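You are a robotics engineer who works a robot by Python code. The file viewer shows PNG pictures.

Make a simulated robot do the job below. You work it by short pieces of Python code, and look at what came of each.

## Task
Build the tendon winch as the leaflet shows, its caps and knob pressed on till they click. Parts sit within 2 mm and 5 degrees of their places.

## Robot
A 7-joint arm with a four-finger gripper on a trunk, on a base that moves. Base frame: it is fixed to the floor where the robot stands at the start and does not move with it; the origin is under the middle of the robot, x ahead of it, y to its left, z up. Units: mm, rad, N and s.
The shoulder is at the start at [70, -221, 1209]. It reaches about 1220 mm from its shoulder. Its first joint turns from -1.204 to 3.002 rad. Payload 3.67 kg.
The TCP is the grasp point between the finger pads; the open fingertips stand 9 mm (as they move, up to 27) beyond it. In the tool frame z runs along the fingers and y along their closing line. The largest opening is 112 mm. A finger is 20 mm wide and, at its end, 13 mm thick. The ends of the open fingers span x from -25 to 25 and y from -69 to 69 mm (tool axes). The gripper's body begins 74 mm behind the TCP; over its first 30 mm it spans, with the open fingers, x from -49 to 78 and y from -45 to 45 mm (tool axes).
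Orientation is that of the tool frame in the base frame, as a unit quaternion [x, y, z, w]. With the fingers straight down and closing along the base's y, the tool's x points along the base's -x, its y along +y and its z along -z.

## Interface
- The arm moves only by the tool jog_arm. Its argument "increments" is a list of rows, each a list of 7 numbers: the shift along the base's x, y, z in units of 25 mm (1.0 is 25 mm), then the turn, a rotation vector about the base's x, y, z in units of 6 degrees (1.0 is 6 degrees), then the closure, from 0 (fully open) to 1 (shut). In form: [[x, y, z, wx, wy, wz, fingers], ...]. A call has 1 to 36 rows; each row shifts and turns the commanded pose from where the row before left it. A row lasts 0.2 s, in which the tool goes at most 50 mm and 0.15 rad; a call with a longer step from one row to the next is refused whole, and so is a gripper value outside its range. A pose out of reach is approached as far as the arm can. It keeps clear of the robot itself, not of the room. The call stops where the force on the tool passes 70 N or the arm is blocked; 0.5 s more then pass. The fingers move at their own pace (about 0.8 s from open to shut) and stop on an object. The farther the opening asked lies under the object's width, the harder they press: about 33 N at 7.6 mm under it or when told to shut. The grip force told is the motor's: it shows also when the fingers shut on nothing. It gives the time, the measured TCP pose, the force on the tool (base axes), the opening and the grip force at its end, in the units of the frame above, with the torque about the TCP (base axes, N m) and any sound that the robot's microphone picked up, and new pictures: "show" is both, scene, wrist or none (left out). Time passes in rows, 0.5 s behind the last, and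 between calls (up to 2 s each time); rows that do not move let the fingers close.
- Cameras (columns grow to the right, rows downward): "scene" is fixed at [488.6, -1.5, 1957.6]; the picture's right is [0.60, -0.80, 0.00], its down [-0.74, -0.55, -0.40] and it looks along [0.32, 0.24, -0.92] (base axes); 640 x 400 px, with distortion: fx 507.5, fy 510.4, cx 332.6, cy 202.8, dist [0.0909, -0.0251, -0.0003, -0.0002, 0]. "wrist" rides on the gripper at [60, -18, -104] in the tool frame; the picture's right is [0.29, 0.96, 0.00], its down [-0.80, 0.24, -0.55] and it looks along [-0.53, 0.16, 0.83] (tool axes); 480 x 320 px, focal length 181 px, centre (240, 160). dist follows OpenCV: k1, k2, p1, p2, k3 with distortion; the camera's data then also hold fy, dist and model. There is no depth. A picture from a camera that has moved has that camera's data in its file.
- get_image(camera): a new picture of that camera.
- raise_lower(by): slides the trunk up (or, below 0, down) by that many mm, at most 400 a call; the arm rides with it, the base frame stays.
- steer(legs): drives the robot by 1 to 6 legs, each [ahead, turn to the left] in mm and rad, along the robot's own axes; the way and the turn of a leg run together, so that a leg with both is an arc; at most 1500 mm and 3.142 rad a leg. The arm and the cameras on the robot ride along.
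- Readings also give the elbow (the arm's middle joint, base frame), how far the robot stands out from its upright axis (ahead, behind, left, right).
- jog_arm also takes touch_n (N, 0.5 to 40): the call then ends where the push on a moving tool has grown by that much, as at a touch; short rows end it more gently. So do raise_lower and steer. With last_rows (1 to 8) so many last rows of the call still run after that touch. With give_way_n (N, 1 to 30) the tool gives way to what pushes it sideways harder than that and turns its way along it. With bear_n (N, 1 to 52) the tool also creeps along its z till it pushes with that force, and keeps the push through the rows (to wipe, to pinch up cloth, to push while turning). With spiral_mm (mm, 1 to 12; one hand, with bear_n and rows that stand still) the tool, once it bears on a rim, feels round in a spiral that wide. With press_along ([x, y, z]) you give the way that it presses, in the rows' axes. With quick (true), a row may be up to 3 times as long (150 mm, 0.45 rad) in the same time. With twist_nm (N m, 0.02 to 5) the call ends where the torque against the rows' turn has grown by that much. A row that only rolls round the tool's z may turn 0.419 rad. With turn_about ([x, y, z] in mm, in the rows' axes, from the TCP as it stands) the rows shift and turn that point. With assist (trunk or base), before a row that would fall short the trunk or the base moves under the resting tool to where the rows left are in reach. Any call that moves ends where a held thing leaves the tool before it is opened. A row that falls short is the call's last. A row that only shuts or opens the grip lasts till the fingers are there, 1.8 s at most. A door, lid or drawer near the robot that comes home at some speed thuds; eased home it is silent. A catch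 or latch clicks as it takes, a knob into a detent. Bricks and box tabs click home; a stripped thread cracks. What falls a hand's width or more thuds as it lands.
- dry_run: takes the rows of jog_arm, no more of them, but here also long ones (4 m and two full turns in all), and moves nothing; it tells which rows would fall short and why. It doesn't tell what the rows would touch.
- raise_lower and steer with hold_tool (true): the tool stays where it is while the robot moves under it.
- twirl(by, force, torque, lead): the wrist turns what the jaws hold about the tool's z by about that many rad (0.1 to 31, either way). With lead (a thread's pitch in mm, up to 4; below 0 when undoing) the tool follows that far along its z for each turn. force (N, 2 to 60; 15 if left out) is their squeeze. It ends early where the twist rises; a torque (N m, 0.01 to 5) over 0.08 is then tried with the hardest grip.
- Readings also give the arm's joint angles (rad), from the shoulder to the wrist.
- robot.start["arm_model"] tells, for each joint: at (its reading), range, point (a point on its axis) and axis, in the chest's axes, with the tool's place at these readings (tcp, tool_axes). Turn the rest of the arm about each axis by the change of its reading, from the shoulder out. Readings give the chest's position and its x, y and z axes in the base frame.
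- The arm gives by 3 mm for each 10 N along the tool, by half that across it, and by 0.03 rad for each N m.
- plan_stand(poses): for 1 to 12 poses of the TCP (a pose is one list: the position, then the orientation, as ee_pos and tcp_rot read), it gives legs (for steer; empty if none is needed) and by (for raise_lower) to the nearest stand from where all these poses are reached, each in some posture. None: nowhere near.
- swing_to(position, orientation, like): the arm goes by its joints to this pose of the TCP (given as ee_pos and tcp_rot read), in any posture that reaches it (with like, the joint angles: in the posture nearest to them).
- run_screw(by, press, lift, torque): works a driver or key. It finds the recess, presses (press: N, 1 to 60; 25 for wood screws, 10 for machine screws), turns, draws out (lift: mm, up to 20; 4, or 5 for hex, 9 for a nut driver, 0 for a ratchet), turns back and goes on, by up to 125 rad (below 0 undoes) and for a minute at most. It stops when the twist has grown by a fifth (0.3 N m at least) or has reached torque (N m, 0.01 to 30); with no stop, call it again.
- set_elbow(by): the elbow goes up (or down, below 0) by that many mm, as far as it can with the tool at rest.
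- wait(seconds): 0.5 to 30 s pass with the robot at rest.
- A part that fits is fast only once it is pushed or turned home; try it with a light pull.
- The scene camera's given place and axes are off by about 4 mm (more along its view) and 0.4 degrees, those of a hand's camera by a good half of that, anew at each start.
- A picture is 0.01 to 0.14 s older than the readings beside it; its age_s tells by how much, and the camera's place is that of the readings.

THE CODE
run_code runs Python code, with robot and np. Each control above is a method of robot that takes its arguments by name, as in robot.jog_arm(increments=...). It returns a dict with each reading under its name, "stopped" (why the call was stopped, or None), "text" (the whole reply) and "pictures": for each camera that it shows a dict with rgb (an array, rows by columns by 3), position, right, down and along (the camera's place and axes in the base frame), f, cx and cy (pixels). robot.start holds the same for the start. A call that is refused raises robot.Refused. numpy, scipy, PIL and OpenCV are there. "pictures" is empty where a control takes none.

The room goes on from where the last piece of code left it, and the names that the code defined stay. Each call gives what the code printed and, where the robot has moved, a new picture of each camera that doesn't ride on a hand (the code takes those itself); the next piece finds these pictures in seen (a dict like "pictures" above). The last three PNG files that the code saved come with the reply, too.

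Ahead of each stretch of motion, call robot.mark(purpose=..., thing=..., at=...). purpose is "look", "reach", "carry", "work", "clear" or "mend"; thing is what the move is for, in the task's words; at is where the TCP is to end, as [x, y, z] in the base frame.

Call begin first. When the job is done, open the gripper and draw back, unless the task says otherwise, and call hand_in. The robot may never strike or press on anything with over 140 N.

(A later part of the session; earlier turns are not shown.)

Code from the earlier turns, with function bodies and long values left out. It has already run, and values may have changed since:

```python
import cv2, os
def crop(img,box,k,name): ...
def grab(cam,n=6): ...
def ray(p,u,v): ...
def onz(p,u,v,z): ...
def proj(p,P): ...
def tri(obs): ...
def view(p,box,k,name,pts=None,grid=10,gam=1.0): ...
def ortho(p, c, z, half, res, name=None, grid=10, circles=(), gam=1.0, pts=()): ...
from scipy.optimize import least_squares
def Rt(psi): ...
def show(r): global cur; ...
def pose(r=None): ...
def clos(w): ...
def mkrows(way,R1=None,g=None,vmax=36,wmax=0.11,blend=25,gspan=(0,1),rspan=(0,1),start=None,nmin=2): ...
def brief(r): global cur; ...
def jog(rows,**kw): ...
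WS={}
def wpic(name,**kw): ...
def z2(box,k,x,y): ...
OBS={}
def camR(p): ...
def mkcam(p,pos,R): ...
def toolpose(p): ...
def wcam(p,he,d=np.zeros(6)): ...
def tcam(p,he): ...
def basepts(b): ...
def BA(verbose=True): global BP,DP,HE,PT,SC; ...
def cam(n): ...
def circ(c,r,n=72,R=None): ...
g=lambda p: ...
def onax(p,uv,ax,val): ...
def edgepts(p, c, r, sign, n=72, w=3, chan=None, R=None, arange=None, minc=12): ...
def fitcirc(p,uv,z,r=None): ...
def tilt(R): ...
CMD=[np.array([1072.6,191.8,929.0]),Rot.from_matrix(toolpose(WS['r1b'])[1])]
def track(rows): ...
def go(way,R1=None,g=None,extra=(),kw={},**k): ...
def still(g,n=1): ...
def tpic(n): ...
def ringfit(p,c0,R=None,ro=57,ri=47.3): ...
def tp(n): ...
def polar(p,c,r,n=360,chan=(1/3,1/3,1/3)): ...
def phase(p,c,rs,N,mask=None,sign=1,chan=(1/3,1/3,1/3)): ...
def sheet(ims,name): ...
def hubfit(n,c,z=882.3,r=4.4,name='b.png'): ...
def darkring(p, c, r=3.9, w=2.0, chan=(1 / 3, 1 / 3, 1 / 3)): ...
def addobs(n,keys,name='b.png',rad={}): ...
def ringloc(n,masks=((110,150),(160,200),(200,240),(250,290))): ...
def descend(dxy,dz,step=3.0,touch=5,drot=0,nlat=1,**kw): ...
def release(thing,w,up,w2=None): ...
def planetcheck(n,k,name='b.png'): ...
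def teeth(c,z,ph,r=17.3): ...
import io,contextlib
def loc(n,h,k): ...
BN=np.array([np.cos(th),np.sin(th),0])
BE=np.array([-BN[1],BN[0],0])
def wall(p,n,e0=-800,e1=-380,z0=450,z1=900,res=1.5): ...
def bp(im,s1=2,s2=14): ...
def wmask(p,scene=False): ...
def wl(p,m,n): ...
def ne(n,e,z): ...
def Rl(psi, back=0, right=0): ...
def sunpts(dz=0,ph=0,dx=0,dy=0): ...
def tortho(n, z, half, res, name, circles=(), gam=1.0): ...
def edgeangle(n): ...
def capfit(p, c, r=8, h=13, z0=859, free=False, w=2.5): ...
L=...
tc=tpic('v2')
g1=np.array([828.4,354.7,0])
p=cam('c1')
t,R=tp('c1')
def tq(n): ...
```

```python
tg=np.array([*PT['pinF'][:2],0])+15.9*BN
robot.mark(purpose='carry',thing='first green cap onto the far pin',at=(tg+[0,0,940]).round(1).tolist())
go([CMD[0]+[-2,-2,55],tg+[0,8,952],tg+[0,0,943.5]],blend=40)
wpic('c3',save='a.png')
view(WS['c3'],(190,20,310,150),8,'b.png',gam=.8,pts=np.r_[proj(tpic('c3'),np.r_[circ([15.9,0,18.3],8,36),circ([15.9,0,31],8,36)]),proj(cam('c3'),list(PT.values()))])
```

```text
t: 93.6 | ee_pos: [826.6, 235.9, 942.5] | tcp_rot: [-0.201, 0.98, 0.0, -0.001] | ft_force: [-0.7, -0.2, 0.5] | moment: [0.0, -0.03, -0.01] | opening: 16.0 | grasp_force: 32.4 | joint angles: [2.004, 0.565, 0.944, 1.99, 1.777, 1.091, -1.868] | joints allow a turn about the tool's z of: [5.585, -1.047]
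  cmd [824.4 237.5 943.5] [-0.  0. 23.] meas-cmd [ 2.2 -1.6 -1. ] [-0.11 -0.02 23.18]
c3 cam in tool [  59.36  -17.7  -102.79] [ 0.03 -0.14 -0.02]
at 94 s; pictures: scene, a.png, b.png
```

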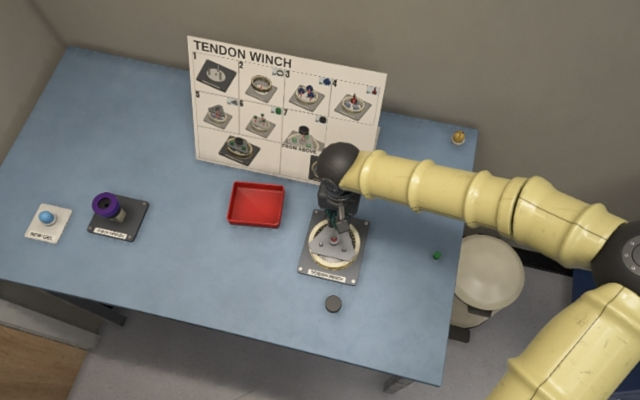

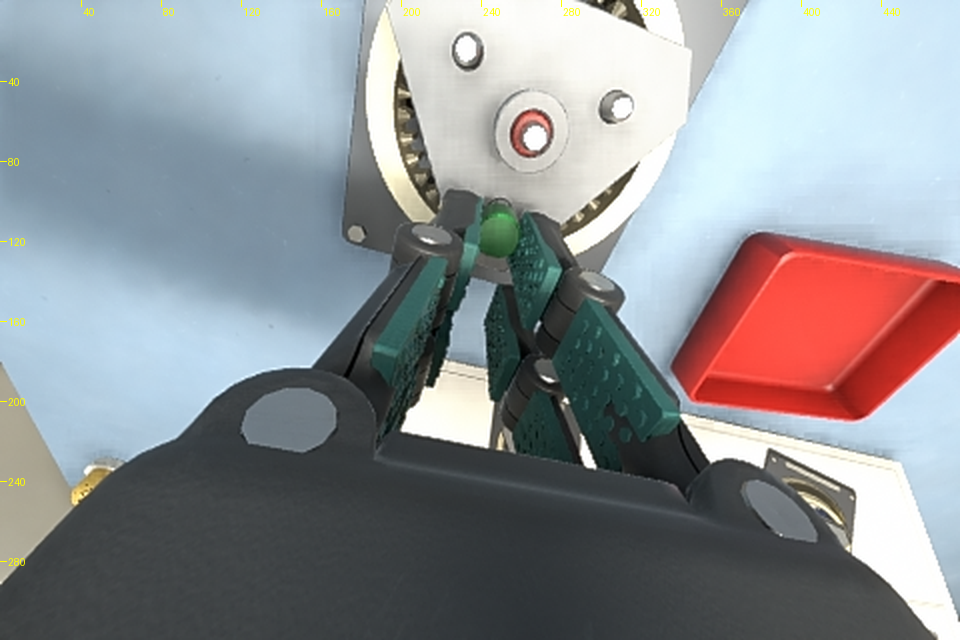

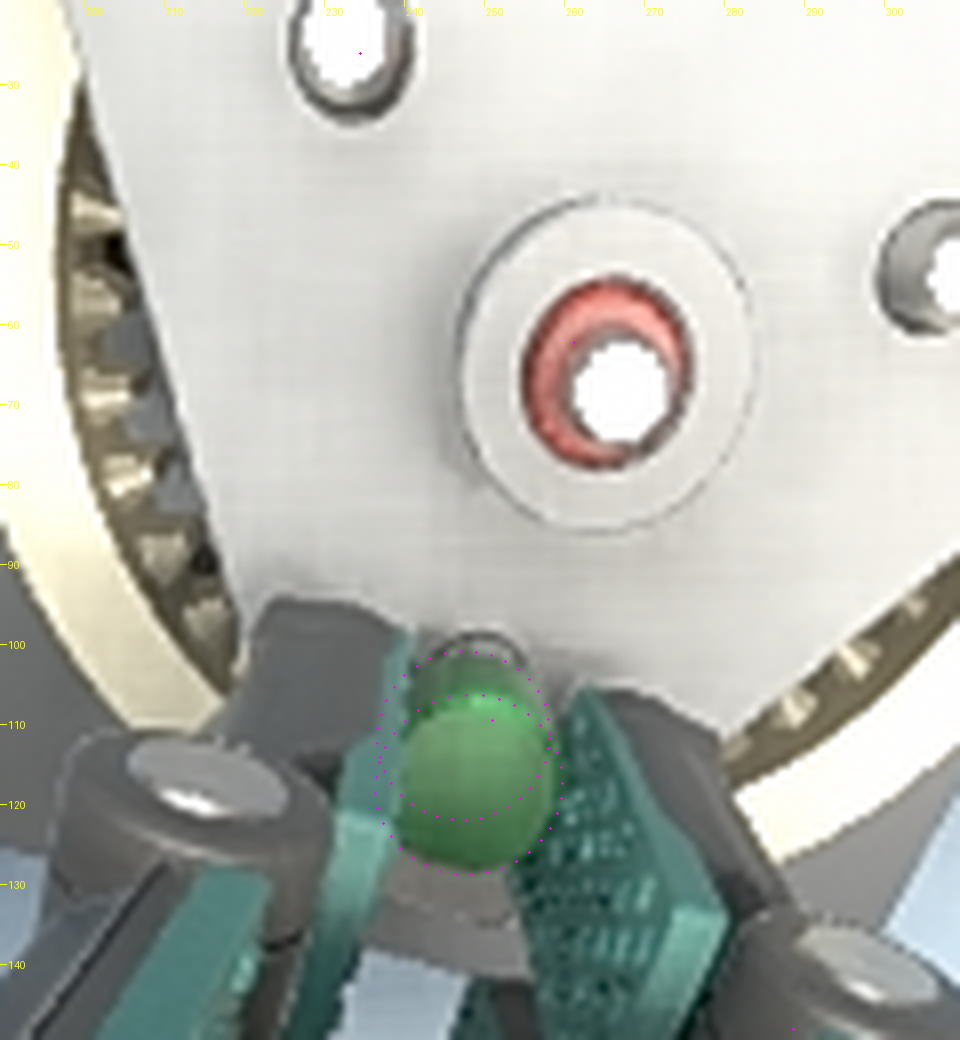

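```python
addobs('c3',['pinL','pinR','bFR'],name='a.png',rad=dict(pinL=3.6,pinR=3.6))
def loc2(n,v,k):
    loc(n,0,k); t,R=tp(n); bt=t+R@v; tgt=PT[k] if isinstance(k,str) else np.array(k); print('part',bt.round(2),'to target',(tgt-bt).round(2)); return tgt-bt
d=loc2('c3',[15.9,0,31.3],'pinF')
p=cam('c3'); print('sun stub',darkring(p,[*BP[:2],924.3],3.6))
print('hub bore',fitcirc(p,edgepts(p,[*BP[:2],913.3],6.4,1,w=1.5,n=36,chan=(0,1,0)),913.3))
```

```text
pinL [310.34, 53.54] [0.0, -1.7, 10.2]
pinR [232.65, 24.43] [0.1, -1.4, 11.6]
bFR [177.63, 116.57] [0.1, -1.4, 8.6]
tool [826.79 237.05 942.48] [-0.05  0.03 23.07] tool-cmd [ 2.38 -0.41 -1.02] bottom [826.79 237.05 942.48] to target [-16.81  -5.79 -34.31] dp [ 0.04  1.13  0.15  0.05  0.02 -0.08] he [-2.55 -0.53  3.27  0.02 -0.1   0.03]
resid [[0.2, 0.3], [0.1, -0.0], [0.1, 0.0]]
part [812.14 230.83 911.19] to target [-2.15  0.42 -3.02]
sun stub ((np.float64(267.2), np.float64(68.79)), (np.float64(0.0), np.float64(-0.1), 11.2))
hub bore (array([782.28, 219.82,   7.01]), 36, 0.03)
at 94 s; pictures: a.png
```

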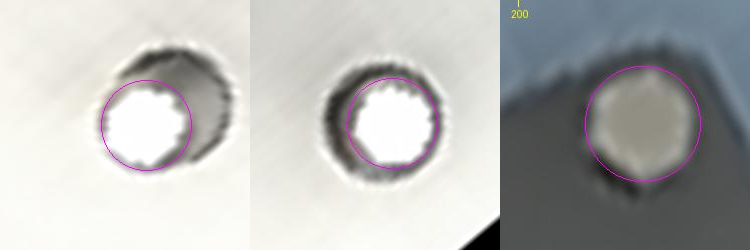

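```python
CMD[0]=tp('c3')[0].copy()
rows=[[-1.0/25,0.15/25,-.5/25,0,0,0,1.0]]*2+[[0,0,-1.4/25,0,0,0,1.0]]*7
r=jog(rows,touch_n=3);track(rows)
wpic('c4',save=None); addobs('c4',['pinL','pinR','bFR'],name='/tmp/v/x.jpg',rad=dict(pinL=3.6,pinR=3.6)); d=loc2('c4',[15.75,0.1,31.3],'pinF')
view(WS['c4'],(220,90,280,150),14,'b.png',gam=.7,pts=proj(tpic('c4'),np.r_[circ([15.75,0.1,18.3],8,36),circ([15.75,0.1,31],8,36)]))
```

```text
t: 95.4 | ee_pos: [825.0, 237.4, 938.1] | tcp_rot: [-0.201, 0.98, 0.0, -0.001] | ft_force: [0.3, -0.8, 0.6] | moment: [-0.01, -0.02, -0.02] | opening: 16.0 | grasp_force: 32.5 | joint angles: [1.998, 0.562, 0.942, 1.991, 1.77, 1.084, -1.861] | joints allow a turn about the tool's z of: [5.585, -1.047] | stopped in row 7: the force on the tool changed by as much as was asked; the commanded pose now lies on the row's line, as far along as the tool got
c4 cam in tool [  60.02  -16.44 -102.99] [ 0.01 -0.24  0.04]
pinL [308.92, 57.44] [0.6, 0.3, 10.0]
pinR [229.05, 27.59] [0.6, 0.4, 11.7]
bFR [174.74, 119.86] [0.7, 0.4, 8.4]
tool [824.2  237.57 938.08] [ 0.03  0.03 23.08] tool-cmd [-0.59  0.23  6.41] bottom [824.2  237.57 938.08] to target [-14.17  -6.27 -29.97] dp [-0.49 -0.32 -0.   -0.01  0.03 -0.01] he [-2.51 -0.53  3.24  0.01 -0.1   0.03]
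resid [[0.1, -0.0], [-0.0, -0.1], [0.0, -0.1]]
part [809.69 231.5  906.78] to target [ 0.34 -0.21  1.34]
at 95 s; pictures: scene, b.png
```

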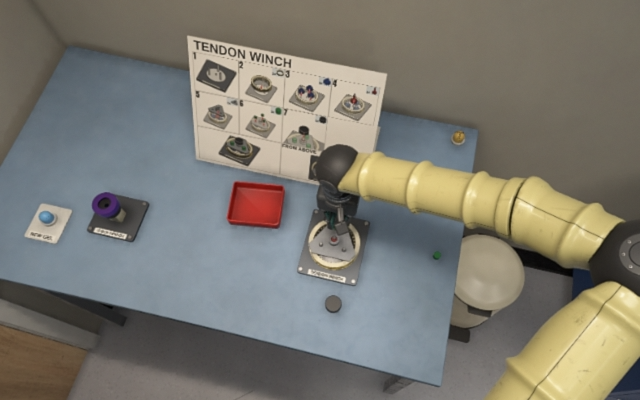

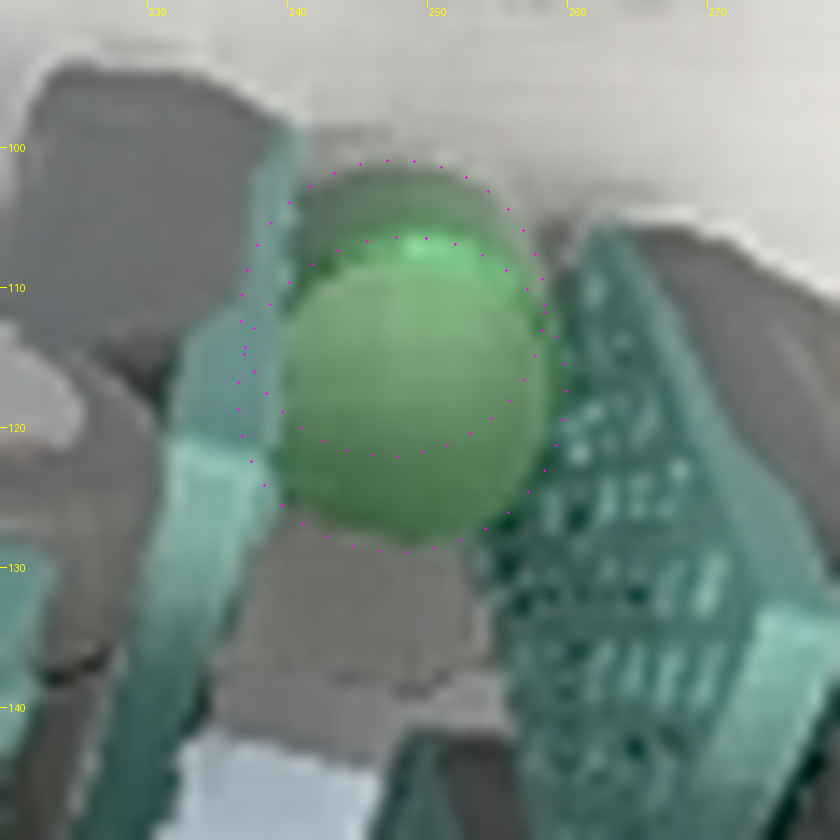

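```python
robot.mark(purpose='work',thing='press the first green cap on till it clicks',at=[824.4,237.4,930])
r=jog(still(1.0,6),bear_n=20)
wpic('c5',save=None); addobs('c5',['pinL','pinR','bFR'],name='/tmp/v/x.jpg',rad=dict(pinL=3.6,pinR=3.6)); d=loc2('c5',[15.75,0.1,31.3],'pinF')
view(WS['c5'],(220,90,280,150),14,'b.png',gam=.7,pts=proj(tpic('c4'),np.r_[circ([15.75,0.1,18.3],8,36),circ([15.75,0.1,31],8,36)]))
```

```text
t: 96.7 | ee_pos: [823.7, 237.4, 930.1] | tcp_rot: [-0.202, 0.979, -0.001, -0.002] | ft_force: [1.4, -1.7, 19.6] | mean force: [2.43, -1.31, 12.9] | moment: [-0.17, 0.21, 0.07] | opening: 16.0 | grasp_force: 32.5 | joint angles: [1.988, 0.557, 0.937, 1.986, 1.765, 1.079, -1.862] | joints allow a turn about the tool's z of: [5.585, -1.047] | heard: snap
c5 cam in tool [  59.22  -17.48 -104.32] [-0.01 -0.19  0.  ]
pinL [313.14, 57.99] [-0.6, -0.3, 10.4]
pinR [228.99, 26.82] [-0.4, 0.1, 11.9]
bFR [172.64, 122.31] [-0.7, 0.0, 9.1]
tool [824.36 237.6  930.95] [-0.07 -0.1  23.21] tool-cmd [-0.43  0.25 -0.73] bottom [824.36 237.6  930.95] to target [-14.44  -6.34 -22.74] dp [ 0.45  0.01  0.22 -0.   -0.01 -0.04] he [-2.53 -0.55  3.17  0.01 -0.08  0.03]
resid [[-0.0, 0.4], [-0.1, -0.3], [-0.0, 0.1]]
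part [809.8  231.43 899.68] to target [ 0.11 -0.17  8.53]
at 97 s; pictures: scene, b.png
```

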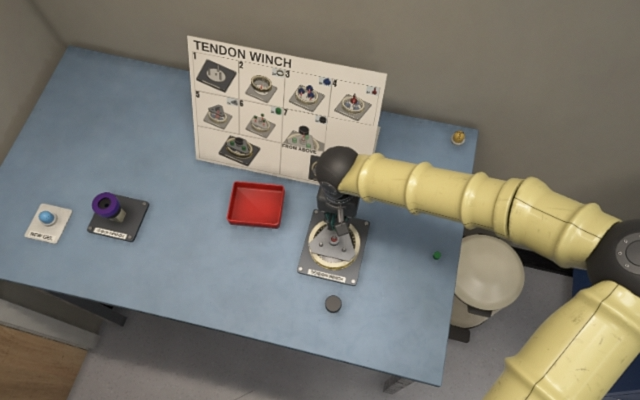

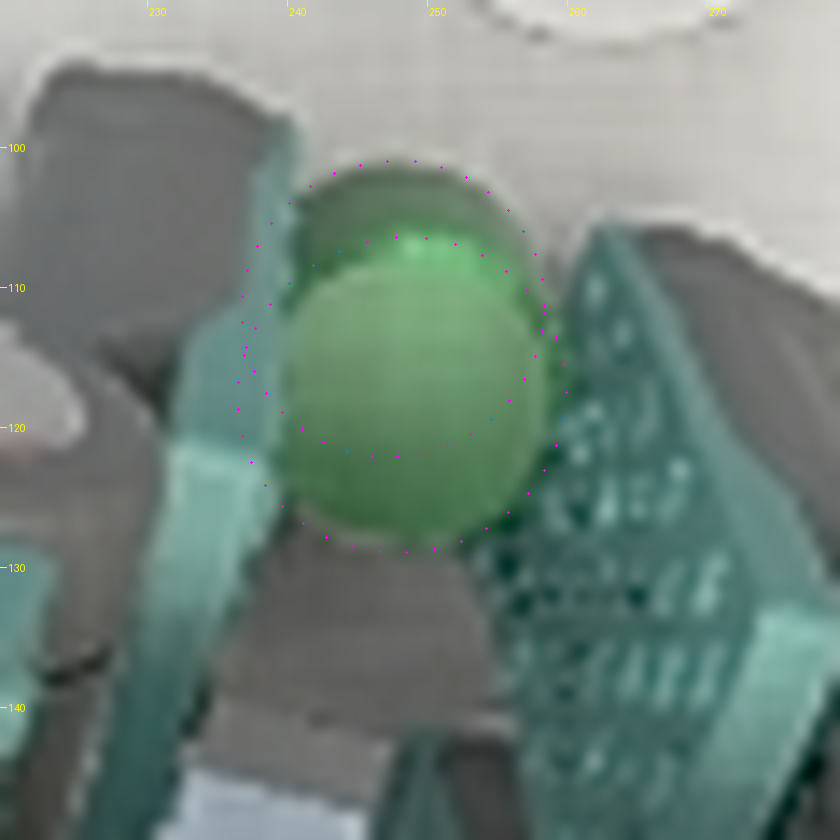

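```python
robot.mark(purpose='work',thing='light pull on the first green cap',at=[824.4,237.4,931])
r=jog(still(1.0,5),bear_n=4,press_along=[0,0,1])
```

```text
t: 98.0 | ee_pos: [824.7, 237.4, 937.9] | tcp_rot: [-0.2, 0.98, -0.001, 0.0] | ft_force: [1.8, -0.6, -0.6] | mean force: [1.59, -0.05, 2.66] | moment: [0.01, -0.09, 0.04] | opening: 16.0 | grasp_force: 32.4 | joint angles: [1.998, 0.56, 0.941, 1.991, 1.77, 1.084, -1.859] | joints allow a turn about the tool's z of: [5.585, -1.047] | heard: pop
at 98 s; pictures: scene
```

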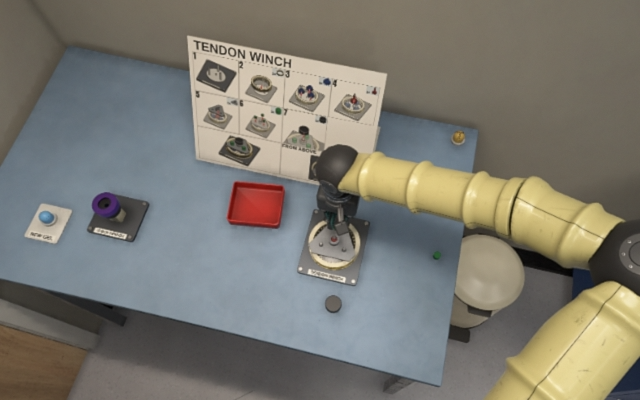

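```python
robot.mark(purpose='mend',thing='first green cap, lifted clear to press it on again',at=[824.4,237.4,943])
r=jog([[0,0,2.4/25,0,0,0,1.0]]*2)
wpic('c6',save=None); addobs('c6',['pinL','pinR','bFR'],name='/tmp/v/x.jpg',rad=dict(pinL=3.6,pinR=3.6)); d=loc2('c6',[15.75,0.1,31.3],'pinF')
view(WS['c6'],(220,90,280,150),14,'b.png',gam=.7,pts=proj(tpic('c4'),np.r_[circ([15.75,0.1,18.3],8,36),circ([15.75,0.1,31],8,36)]))
```

```text
t: 98.7 | ee_pos: [824.7, 237.2, 942.5] | tcp_rot: [-0.2, 0.98, 0.0, -0.001] | ft_force: [-0.4, -0.1, 0.7] | moment: [-0.01, -0.03, 0.01] | opening: 16.0 | grasp_force: 32.4 | joint angles: [2.005, 0.565, 0.944, 1.995, 1.777, 1.089, -1.862] | joints allow a turn about the tool's z of: [5.585, -1.047]
c6 cam in tool [  59.52  -19.04 -102.99] [-0.05 -0.22 -0.18]
pinL [307.1, 59.24] [1.6, 0.3, 10.8]
pinR [229.93, 30.09] [1.6, 0.0, 12.1]
bFR [176.43, 119.53] [2.0, 0.3, 8.3]
tool [823.69 236.57 942.24] [-0.05  0.08 23.16] tool-cmd [-1.1  -0.78 10.56] bottom [823.69 236.57 942.24] to target [-13.55  -5.2  -34.29] dp [-1.33 -0.16 -0.25 -0.    0.07 -0.03] he [-2.54 -0.48  3.28  0.02 -0.1   0.04]
resid [[0.0, -0.3], [0.2, 0.0], [0.0, -0.2]]
part [809.14 230.51 910.94] to target [ 1.    0.86 -2.99]
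at 99 s; pictures: scene, b.png
```

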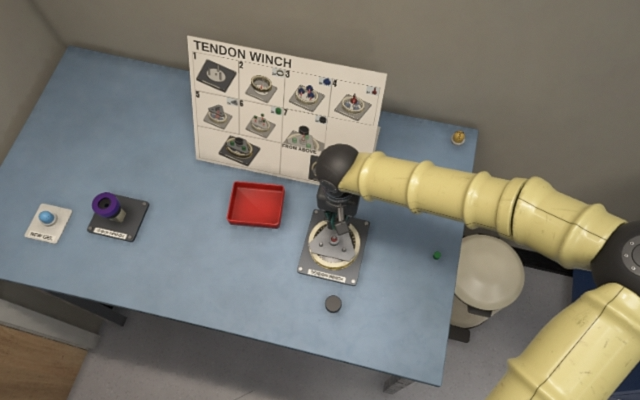

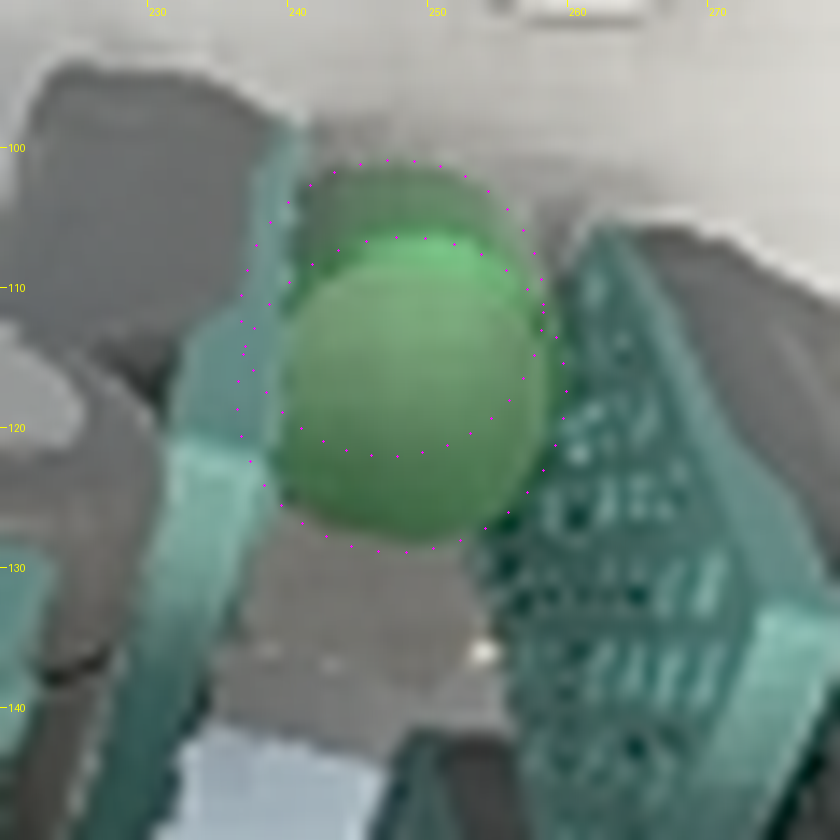

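```python
robot.mark(purpose='work',thing='press the first green cap on till it clicks',at=[824.4,237.4,930])
r=jog([[0.6/25,0.45/25,-1.0/25,0,0,0,1.0]]+[[0,0,-1.6/25,0,0,0,1.0]]*2)
r=jog(still(1.0,7),bear_n=24)
wpic('c7',save=None); addobs('c7',['pinL','pinR','bFR'],name='/tmp/v/x.jpg',rad=dict(pinL=3.6,pinR=3.6)); d=loc2('c7',[15.75,0.1,31.3],'pinF')
view(WS['c7'],(220,90,280,150),14,'b.png',gam=.7,pts=proj(tpic('c4'),np.r_[circ([15.75,0.1,18.3],8,36),circ([15.75,0.1,31],8,36)]))
```

```text
t: 99.6 | ee_pos: [824.4, 237.8, 938.9] | tcp_rot: [-0.2, 0.98, -0.001, -0.001] | ft_force: [0.4, 1.2, -0.2] | moment: [-0.03, 0.0, -0.02] | opening: 16.0 | grasp_force: 33.3 | joint angles: [1.998, 0.562, 0.941, 1.99, 1.773, 1.086, -1.862] | joints allow a turn about the tool's z of: [5.585, -1.047]
t: 101.2 | ee_pos: [825.4, 237.2, 931.4] | tcp_rot: [-0.201, 0.979, -0.001, -0.004] | ft_force: [0.4, -3.5, 22.9] | mean force: [0.36, -3.0, 15.97] | moment: [-0.2, 0.28, 0.03] | opening: 16.0 | grasp_force: 33.3 | joint angles: [1.986, 0.557, 0.937, 1.983, 1.77, 1.079, -1.868] | joints allow a turn about the tool's z of: [5.585, -1.047] | heard: snap
c7 cam in tool [  60.46  -17.02 -102.2 ] [ 0.09 -0.28 -0.07]
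pinL [313.18, 57.98] [0.3, -0.4, 10.1]
pinR [229.04, 26.73] [0.5, -0.2, 11.6]
bFR [172.38, 122.33] [0.5, -0.6, 8.9]
tool [824.68 237.58 931.  ] [-0.22 -0.16 23.21] tool-cmd [-0.11  0.24 -0.68] bottom [824.68 237.58 931.  ] to target [-14.47  -6.19 -23.17] dp [-0.34  0.25 -0.    0.04  0.02 -0.01] he [-2.62 -0.45  3.37  0.01 -0.09  0.05]
resid [[-0.0, 0.2], [-0.0, -0.3], [0.3, 0.1]]
part [810.05 231.38 899.77] to target [0.16 0.01 8.06]
at 101 s; pictures: scene, b.png
```

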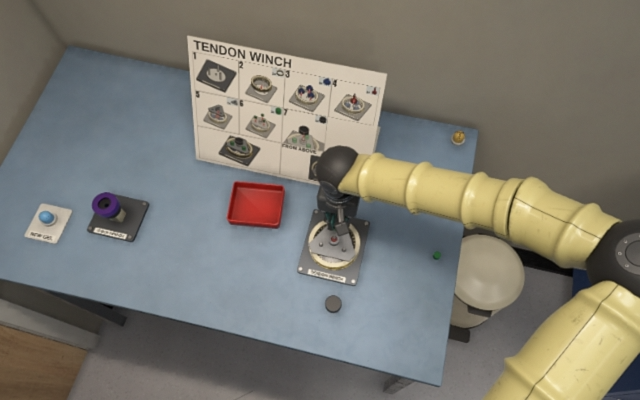

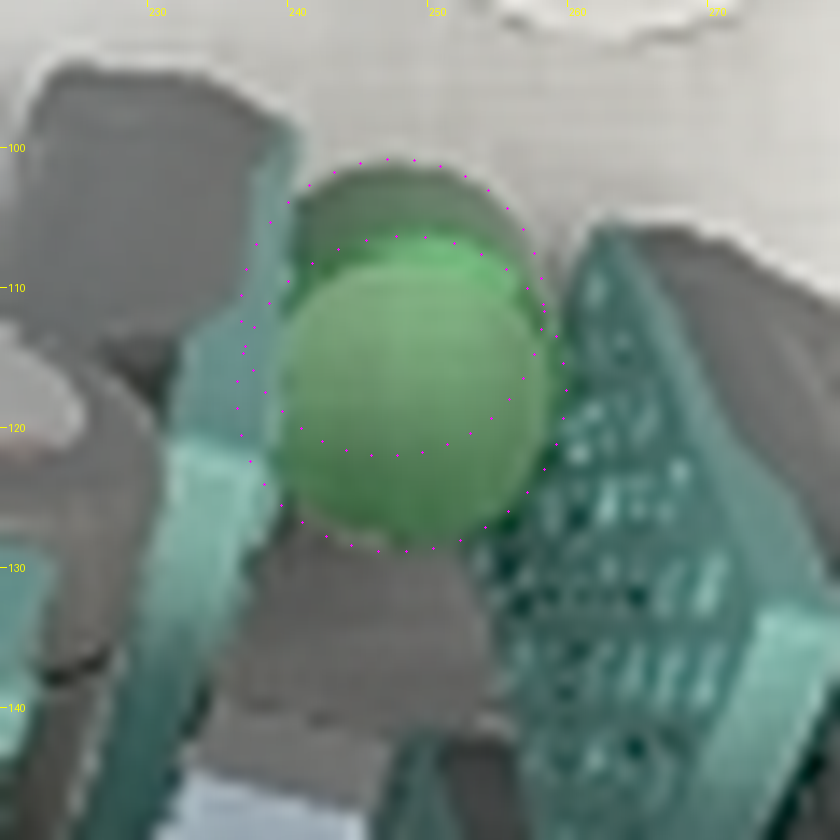

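```python
robot.mark(purpose='work',thing='light pull on the first green cap',at=[824.4,237.4,931])
r=jog([[0,0,0.8/25,0,0,0,1.0]]+still(1.0,2))
```

```text
t: 101.9 | ee_pos: [825.5, 237.3, 931.4] | tcp_rot: [-0.201, 0.98, -0.002, -0.002] | ft_force: [0.8, -4.5, 21.9] | mean force: [1.5, -4.47, 21.23] | moment: [-0.19, 0.23, 0.04] | opening: 16.0 | grasp_force: 33.2 | joint angles: [1.988, 0.557, 0.937, 1.983, 1.768, 1.08, -1.866] | joints allow a turn about the tool's z of: [5.585, -1.047]
at 102 s; pictures: scene
```

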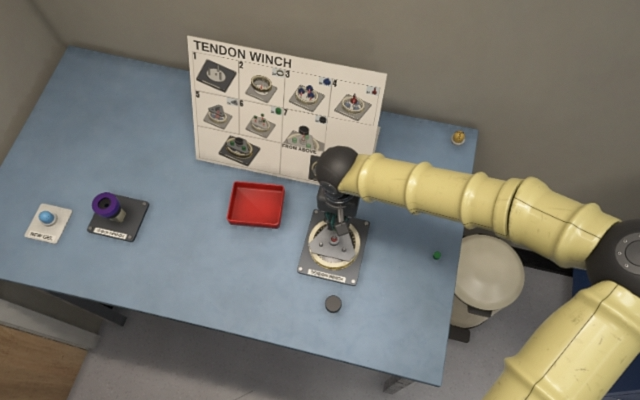

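```python
print([k for k in r.keys()])
def fz(r): return r['mean force'][2]
f0=fz(r)
r=jog([[0,0,2.75/25,0,0,0,1.0]]*2+still(1.0,3)); f1=fz(r); k=(f0-f1)/5.5; print(k)
dz=float(np.clip((f1+2.2)/max(k,3.0),0,2.5)); print(dz)
r=jog([[0,0,dz/25,0,0,0,1.0]]+still(1.0,3))
```

```text
['stopped', 'text', 't', 'ee_pos', 'tcp_rot', 'ft_force', 'mean force', 'moment', 'opening', 'grasp_force', 'joint angles', 'elbow', "joints allow a turn about the tool's z of", 'trunk travel left (down, up)', 'robot x, y, heading', 'stands out', 'chest position', 'chest axes', 'pictures']
t: 103.0 | ee_pos: [825.4, 237.2, 931.4] | tcp_rot: [-0.201, 0.98, -0.002, -0.001] | ft_force: [-0.2, -2.5, 6.7] | mean force: [0.29, -2.76, 7.65] | moment: [-0.1, 0.09, 0.01] | opening: 16.0 | grasp_force: 32.5 | joint angles: [1.99, 0.557, 0.935, 1.986, 1.765, 1.079, -1.861] | joints allow a turn about the tool's z of: [5.585, -1.047]
2.4690909090909092
2.5
t: 103.9 | ee_pos: [825.4, 237.2, 931.4] | tcp_rot: [-0.201, 0.98, -0.001, 0.0] | ft_force: [0.9, -2.5, 3.2] | mean force: [0.07, -2.42, 2.75] | moment: [-0.06, 0.02, 0.08] | opening: 16.0 | grasp_force: 32.8 | joint angles: [1.991, 0.557, 0.935, 1.988, 1.763, 1.079, -1.859] | joints allow a turn about the tool's z of: [5.585, -1.047]
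at 104 s; pictures: scene
```

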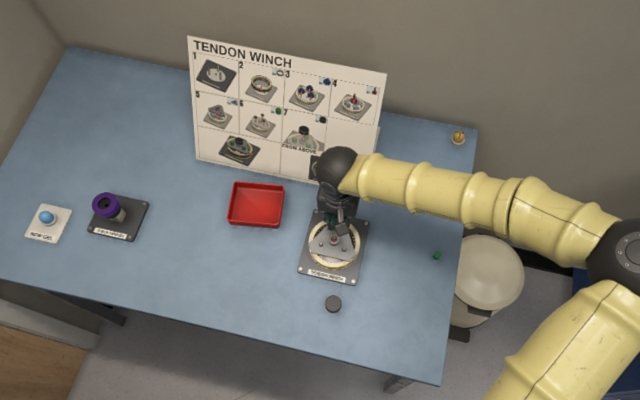

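```python
r=jog([[0,0,2.2/25,0,0,0,1.0]]+still(1.0,3))
wpic('c8',save=None); addobs('c8',['pinL','pinR','bFR'],name='/tmp/v/x.jpg',rad=dict(pinL=3.6,pinR=3.6)); d=loc2('c8',[15.75,0.1,31.3],'pinF')
```

```text
t: 104.8 | ee_pos: [825.4, 237.2, 931.4] | tcp_rot: [-0.201, 0.98, -0.001, 0.0] | ft_force: [1.6, -2.4, -2.6] | mean force: [1.01, -2.44, -1.88] | moment: [-0.07, -0.05, 0.03] | opening: 16.0 | grasp_force: 33.0 | joint angles: [1.991, 0.557, 0.935, 1.99, 1.761, 1.077, -1.857] | joints allow a turn about the tool's z of: [5.585, -1.047]
c8 cam in tool [  60.84  -18.22 -102.54] [ 0.07 -0.18 -0.07]
pinL [313.66, 57.83] [0.2, -0.9, 10.5]
pinR [229.19, 26.4] [0.4, -0.8, 12.0]
bFR [172.62, 122.14] [0.7, -1.1, 8.9]
tool [824.74 237.4  930.98] [ 0.12 -0.08 23.16] tool-cmd [-0.05  0.05 -0.69] bottom [824.74 237.4  930.98] to target [-14.42  -5.99 -23.31] dp [-0.27  0.71 -0.14  0.05  0.03 -0.03] he [-2.75 -0.39  3.55  0.02 -0.08  0.07]
resid [[-0.0, 0.2], [0.0, -0.2], [0.4, 0.0]]
part [810.29 231.25 899.66] to target [0.03 0.16 8.02]
at 105 s; pictures: scene
```

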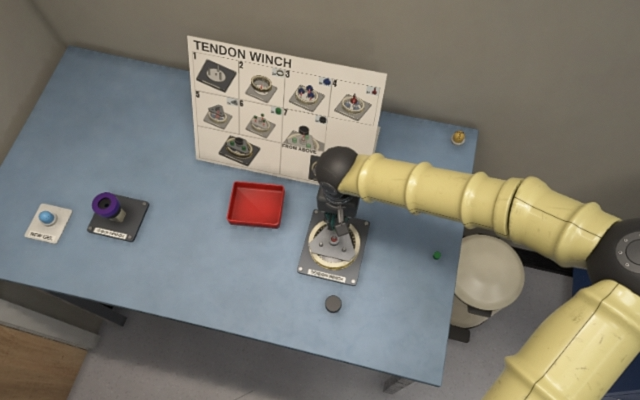

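```python
for k in('c4','c6','c7','c8'): OBS.pop(k)
with contextlib.redirect_stdout(io.StringIO()): BA(False)
print(HE.round(2),BP.round(2))
def locate(n,keys,rad=dict(pinL=3.6,pinR=3.6,pinF=3.6),extra={},name='/tmp/v/x.jpg'):
    # pose of one picture against the fixed model
    ob={}
    for it in range(2):
        fs=[]
        for k in keys:
            r_=rad.get(k,4.6); uv,info=darkring(cam(n),PT[k],r_,w=2.0 if it==0 else 1.0); ob[k]=uv
            ortho(cam(n),PT[k],PT[k][2],10,.08,f'/tmp/v/{k}.jpg',circles=[(PT[k][0]+info[0],PT[k][1]+info[1],r_)],grid=100);fs.append(f'/tmp/v/{k}.jpg')
        ob.update(extra)
        f=lambda d:np.r_[(proj(wcam(WS[n],HE,d),[PT[k] for k in ob])-np.array(list(ob.values()))).ravel()/.25,d/[.7,.7,.7,.08,.08,.08]]
        so=least_squares(f,np.zeros(6)); DP[n]=so.x
    if fs: sheet(fs,name)
    t,R=tp(n); print(n,'tool',t.round(2),tilt(R),'dp',so.x.round(2),'res',(so.fun[:-6]*.25).round(1))
    return t,R
CMD[0]=np.array([824.6,237.7,931.9]); CMD[1]=Rt(23.1)
release('first green cap',26,24,34)
wpic('c9',save='c.png'); locate('c9',['pinL','pinR','bFR'])
view(WS['c9'],(220,80,280,140),12,'b.png',gam=.7,pts=proj(cam('c9'),np.r_[circ([*PT['pinF'][:2],899.5],8,36),circ([*PT['pinF'][:2],912],8,36)]))
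g3=np.array([901.4,20.8,0]); ux=lambda psi:np.array([np.cos(np.radians(psi)),np.sin(np.radians(psi)),0])
tg=g3-15.5*ux(-10)
robot.mark(purpose='reach',thing='second green cap',at=(tg+[0,0,890]).round(1).tolist())
go([tg+[-4,18,950],tg+[0,0,912]],Rt(-10),blend=60,rspan=(.05,.9))
wpic('d1',save='a.png'); p=cam('d1'); print(capfit(p,g3[:2],r=7.75,h=12.3)); t,R=tp('d1'); print(t,tilt(R),t+R@[-15.5,0,45])
```

```text
[-2.57 -0.56  3.19  0.02 -0.07  0.02] [782.26 219.61  22.81 869.07  60.04  70.11  70.02  29.94 908.27 878.47]
t: 106.3 | ee_pos: [825.0, 236.5, 955.8] | tcp_rot: [-0.201, 0.98, 0.0, -0.001] | ft_force: [0.3, 0.9, -0.7] | moment: [-0.02, -0.01, 0.02] | opening: 34.4 | grasp_force: 0.0 | joint angles: [2.021, 0.569, 0.951, 1.995, 1.796, 1.103, -1.873] | joints allow a turn about the tool's z of: [5.585, -1.047]
c9 cam in tool [  60.3   -17.85 -103.09] [-0.04 -0.2  -0.08]
c9 tool [824.8  236.13 956.84] [ 0.04 -0.02 23.05] dp [ 0.04 -0.24  1.02 -0.09 -0.04 -0.16] res [ 0.1 -0.1  0.6  0.4 -1.1 -0.3]
t: 109.1 | ee_pos: [887.7, 24.3, 912.4] | tcp_rot: [0.085, 0.996, 0.0, -0.001] | ft_force: [-0.9, 0.2, -0.3] | moment: [0.02, 0.02, 0.0] | opening: 34.4 | grasp_force: 0.0 | joint angles: [2.117, 0.953, 0.723, 2.086, 1.669, 1.091, -1.574] | joints allow a turn about the tool's z of: [5.411, -1.396]
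  cmd [886.1  23.5 912. ] [  0.   0. -10.] meas-cmd [1.6 0.8 0.4] [-0.11  0.01 -9.76]
d1 cam in tool [  60.74  -17.93 -101.88] [-0.21 -0.09  0.  ]
(array([901.19,  20.87]), 0.17)
[887.1256779   24.44156554 911.78561224] [-0.05  0.21 -9.81] [902.35740782  21.96713816 866.76204493]
at 109 s; pictures: scene, c.png, b.png, a.png
```

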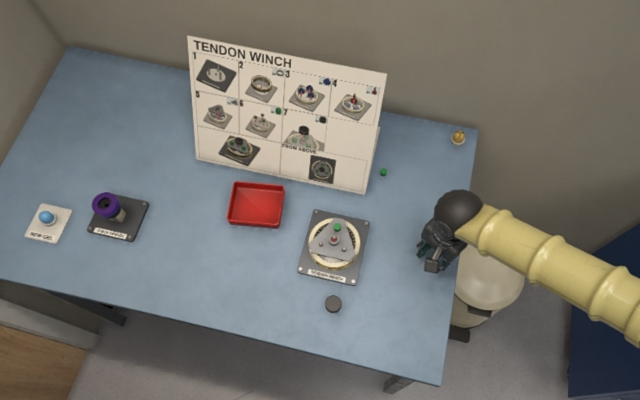

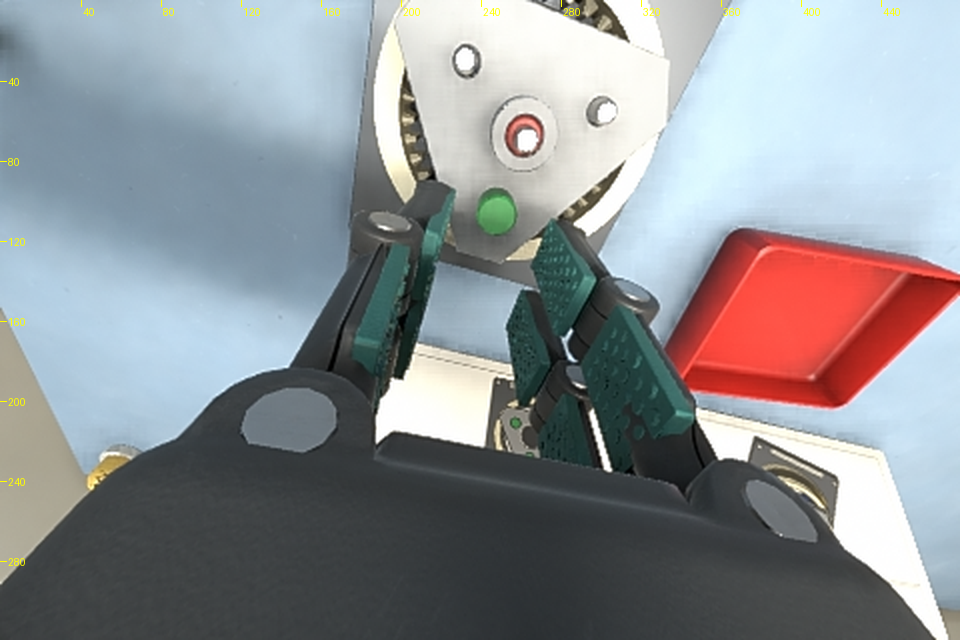

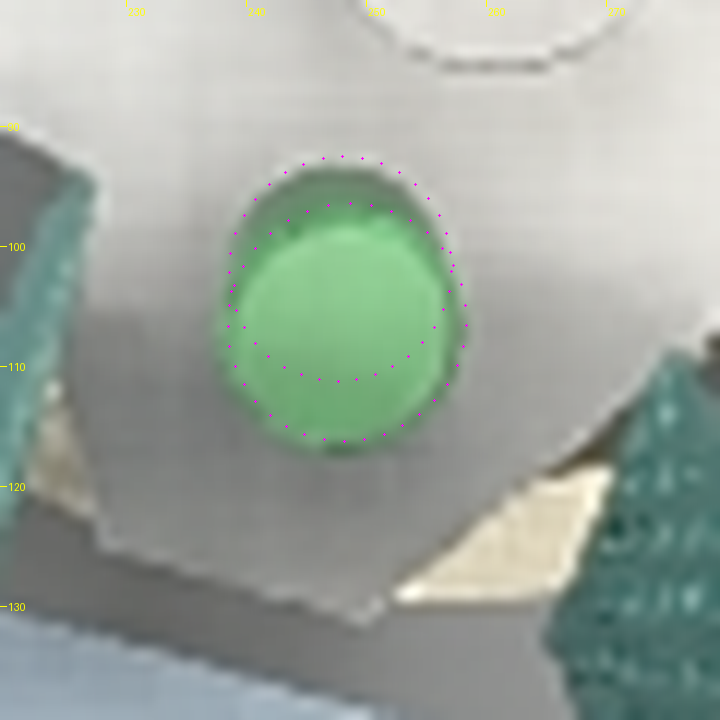

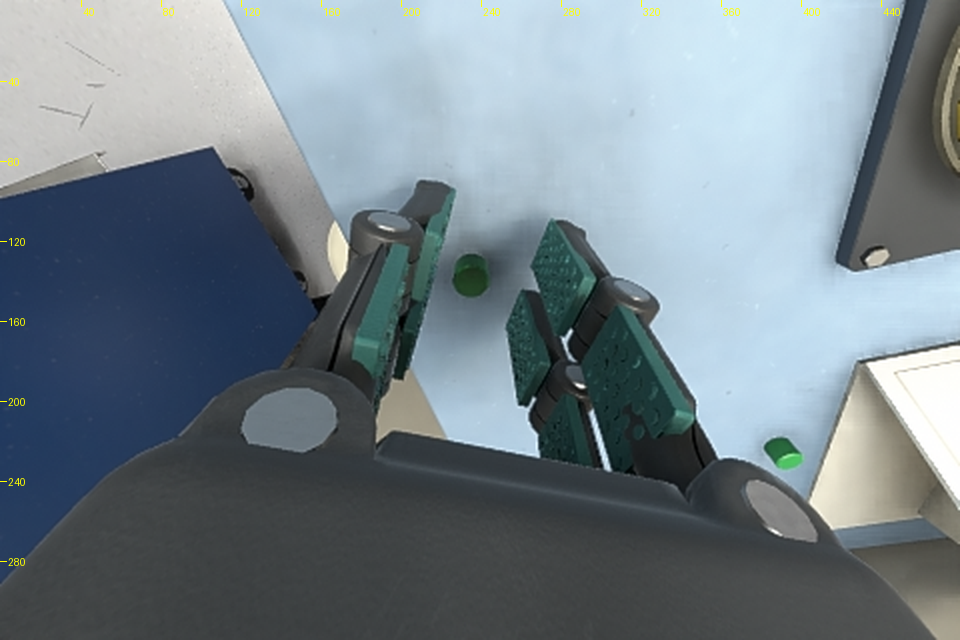

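```python
go([CMD[0]+[-1.0,-0.9,-21.6]],g=clos(25),gspan=(0,.5),extra=still(1.0,2))
wpic('d2',save='a.png'); t,R=tp('d2'); print(t,R.T@(np.array([901.2,20.87,859.2])-t))
view(WS['d2'],(210,120,270,180),16,'b.png',gam=.55,pts=proj(tpic('d2'),np.r_[circ([-15.5,0,18.3],8,36),circ([-15.5,0,31],8,36)]))
```

```text
t: 110.7 | ee_pos: [885.6, 24.0, 890.4] | tcp_rot: [0.085, 0.996, 0.0, -0.001] | ft_force: [-0.2, -0.1, 0.4] | mean force: [-0.15, -0.3, 0.09] | moment: [0.0, 0.0, -0.01] | opening: 15.8 | grasp_force: 33.0 | joint angles: [2.079, 0.953, 0.723, 2.084, 1.634, 1.068, -1.562] | joints allow a turn about the tool's z of: [4.538, -1.396]
  cmd [885.1  22.6 890.4] [  0.   0. -10.] meas-cmd [0.5 1.4 0. ] [-0.11  0.01 -9.76]
d2 cam in tool [  58.53  -18.98 -102.18] [-0.14  0.02 -0.17]
[885.90793784  23.4889141  889.86913125] [-15.61893799  -0.09100873  30.61604124]
at 111 s; pictures: scene, a.png, b.png
```

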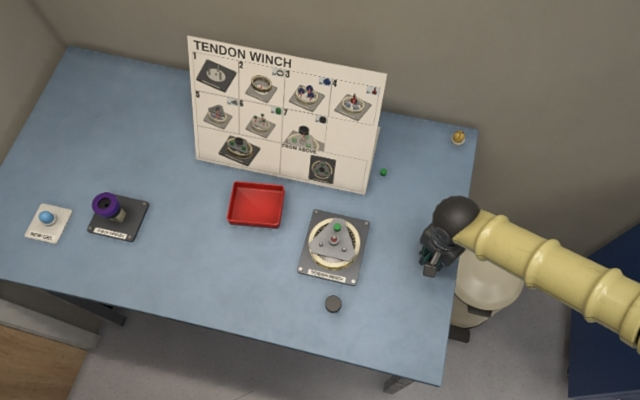

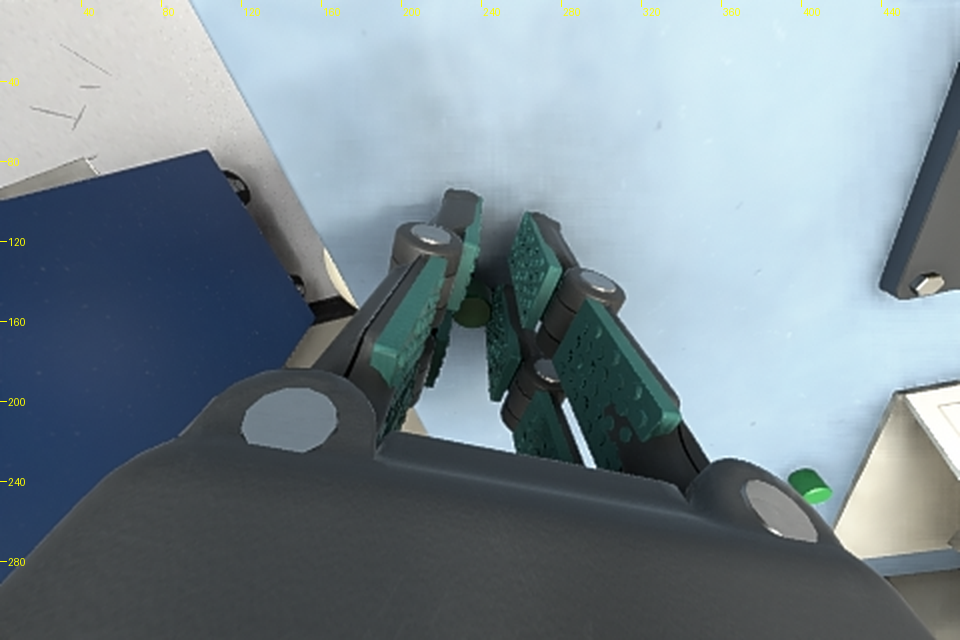

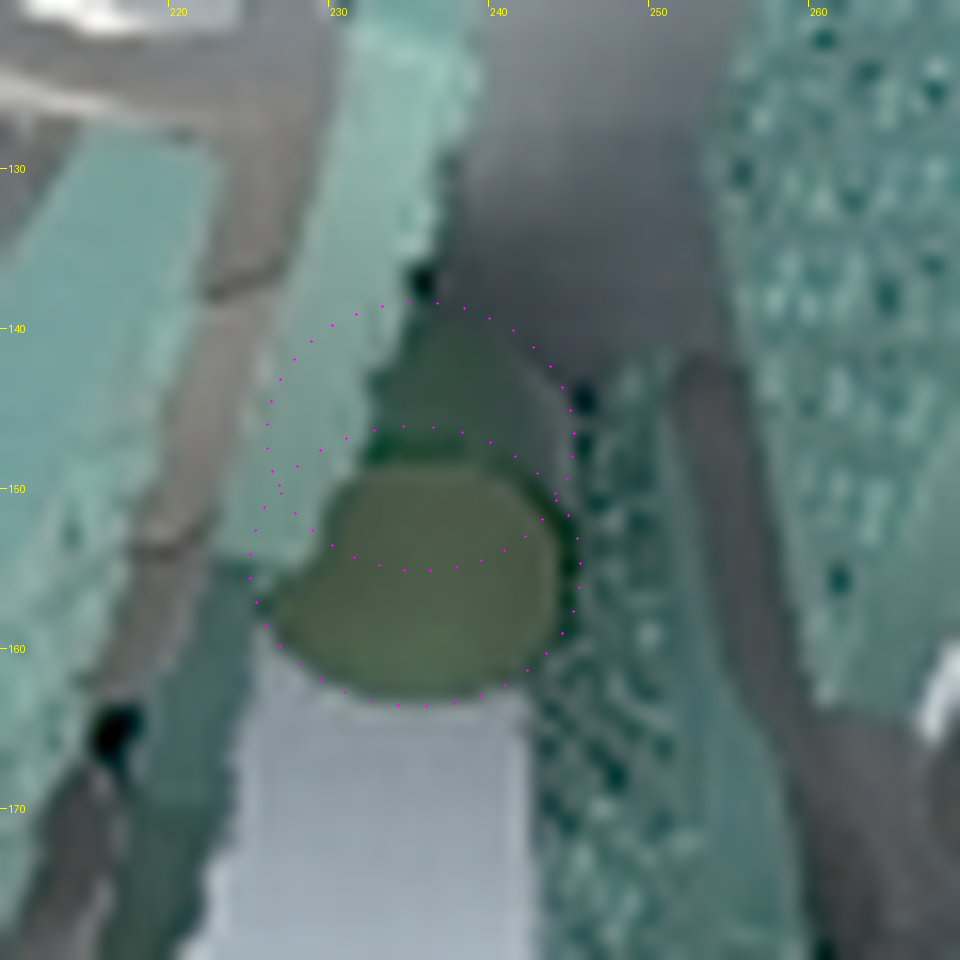

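```python
tg=np.array([*PT['pinL'][:2],0])-15.7*ux(-20)
robot.mark(purpose='carry',thing='second green cap onto the left pin',at=(tg+[0,0,938]).round(1).tolist())
go([CMD[0]+[-5,8,68],tg+[0,0,966],tg+[0,-0.5,943]],Rt(-20),blend=40,rspan=(.15,.85))
wpic('d3',save='a.png')
view(WS['d3'],(110,20,330,220),5,'b.png',gam=.8,pts=np.r_[proj(tpic('d3'),np.r_[circ([-15.7,0,18.3],8,36)]),proj(cam('d3'),list(PT.values()))])
```

```text
t: 113.9 | ee_pos: [744.9, 243.6, 943.2] | tcp_rot: [0.174, 0.985, -0.002, 0.001] | ft_force: [0.4, -0.5, 0.7] | moment: [-0.02, 0.02, 0.01] | opening: 15.8 | grasp_force: 32.5 | joint angles: [2.061, 0.494, 0.916, 2.133, 1.759, 1.021, -0.93] | joints allow a turn about the tool's z of: [4.712, -2.094]
  cmd [743.7 242.6 943. ] [  0.   0. -20.] meas-cmd [1.2 1.  0.2] [  0.07  -0.25 -20.04]
d3 cam in tool [  61.11  -17.96 -102.5 ] [-0.22 -0.15 -0.06]
at 114 s; pictures: scene, a.png, b.png
```

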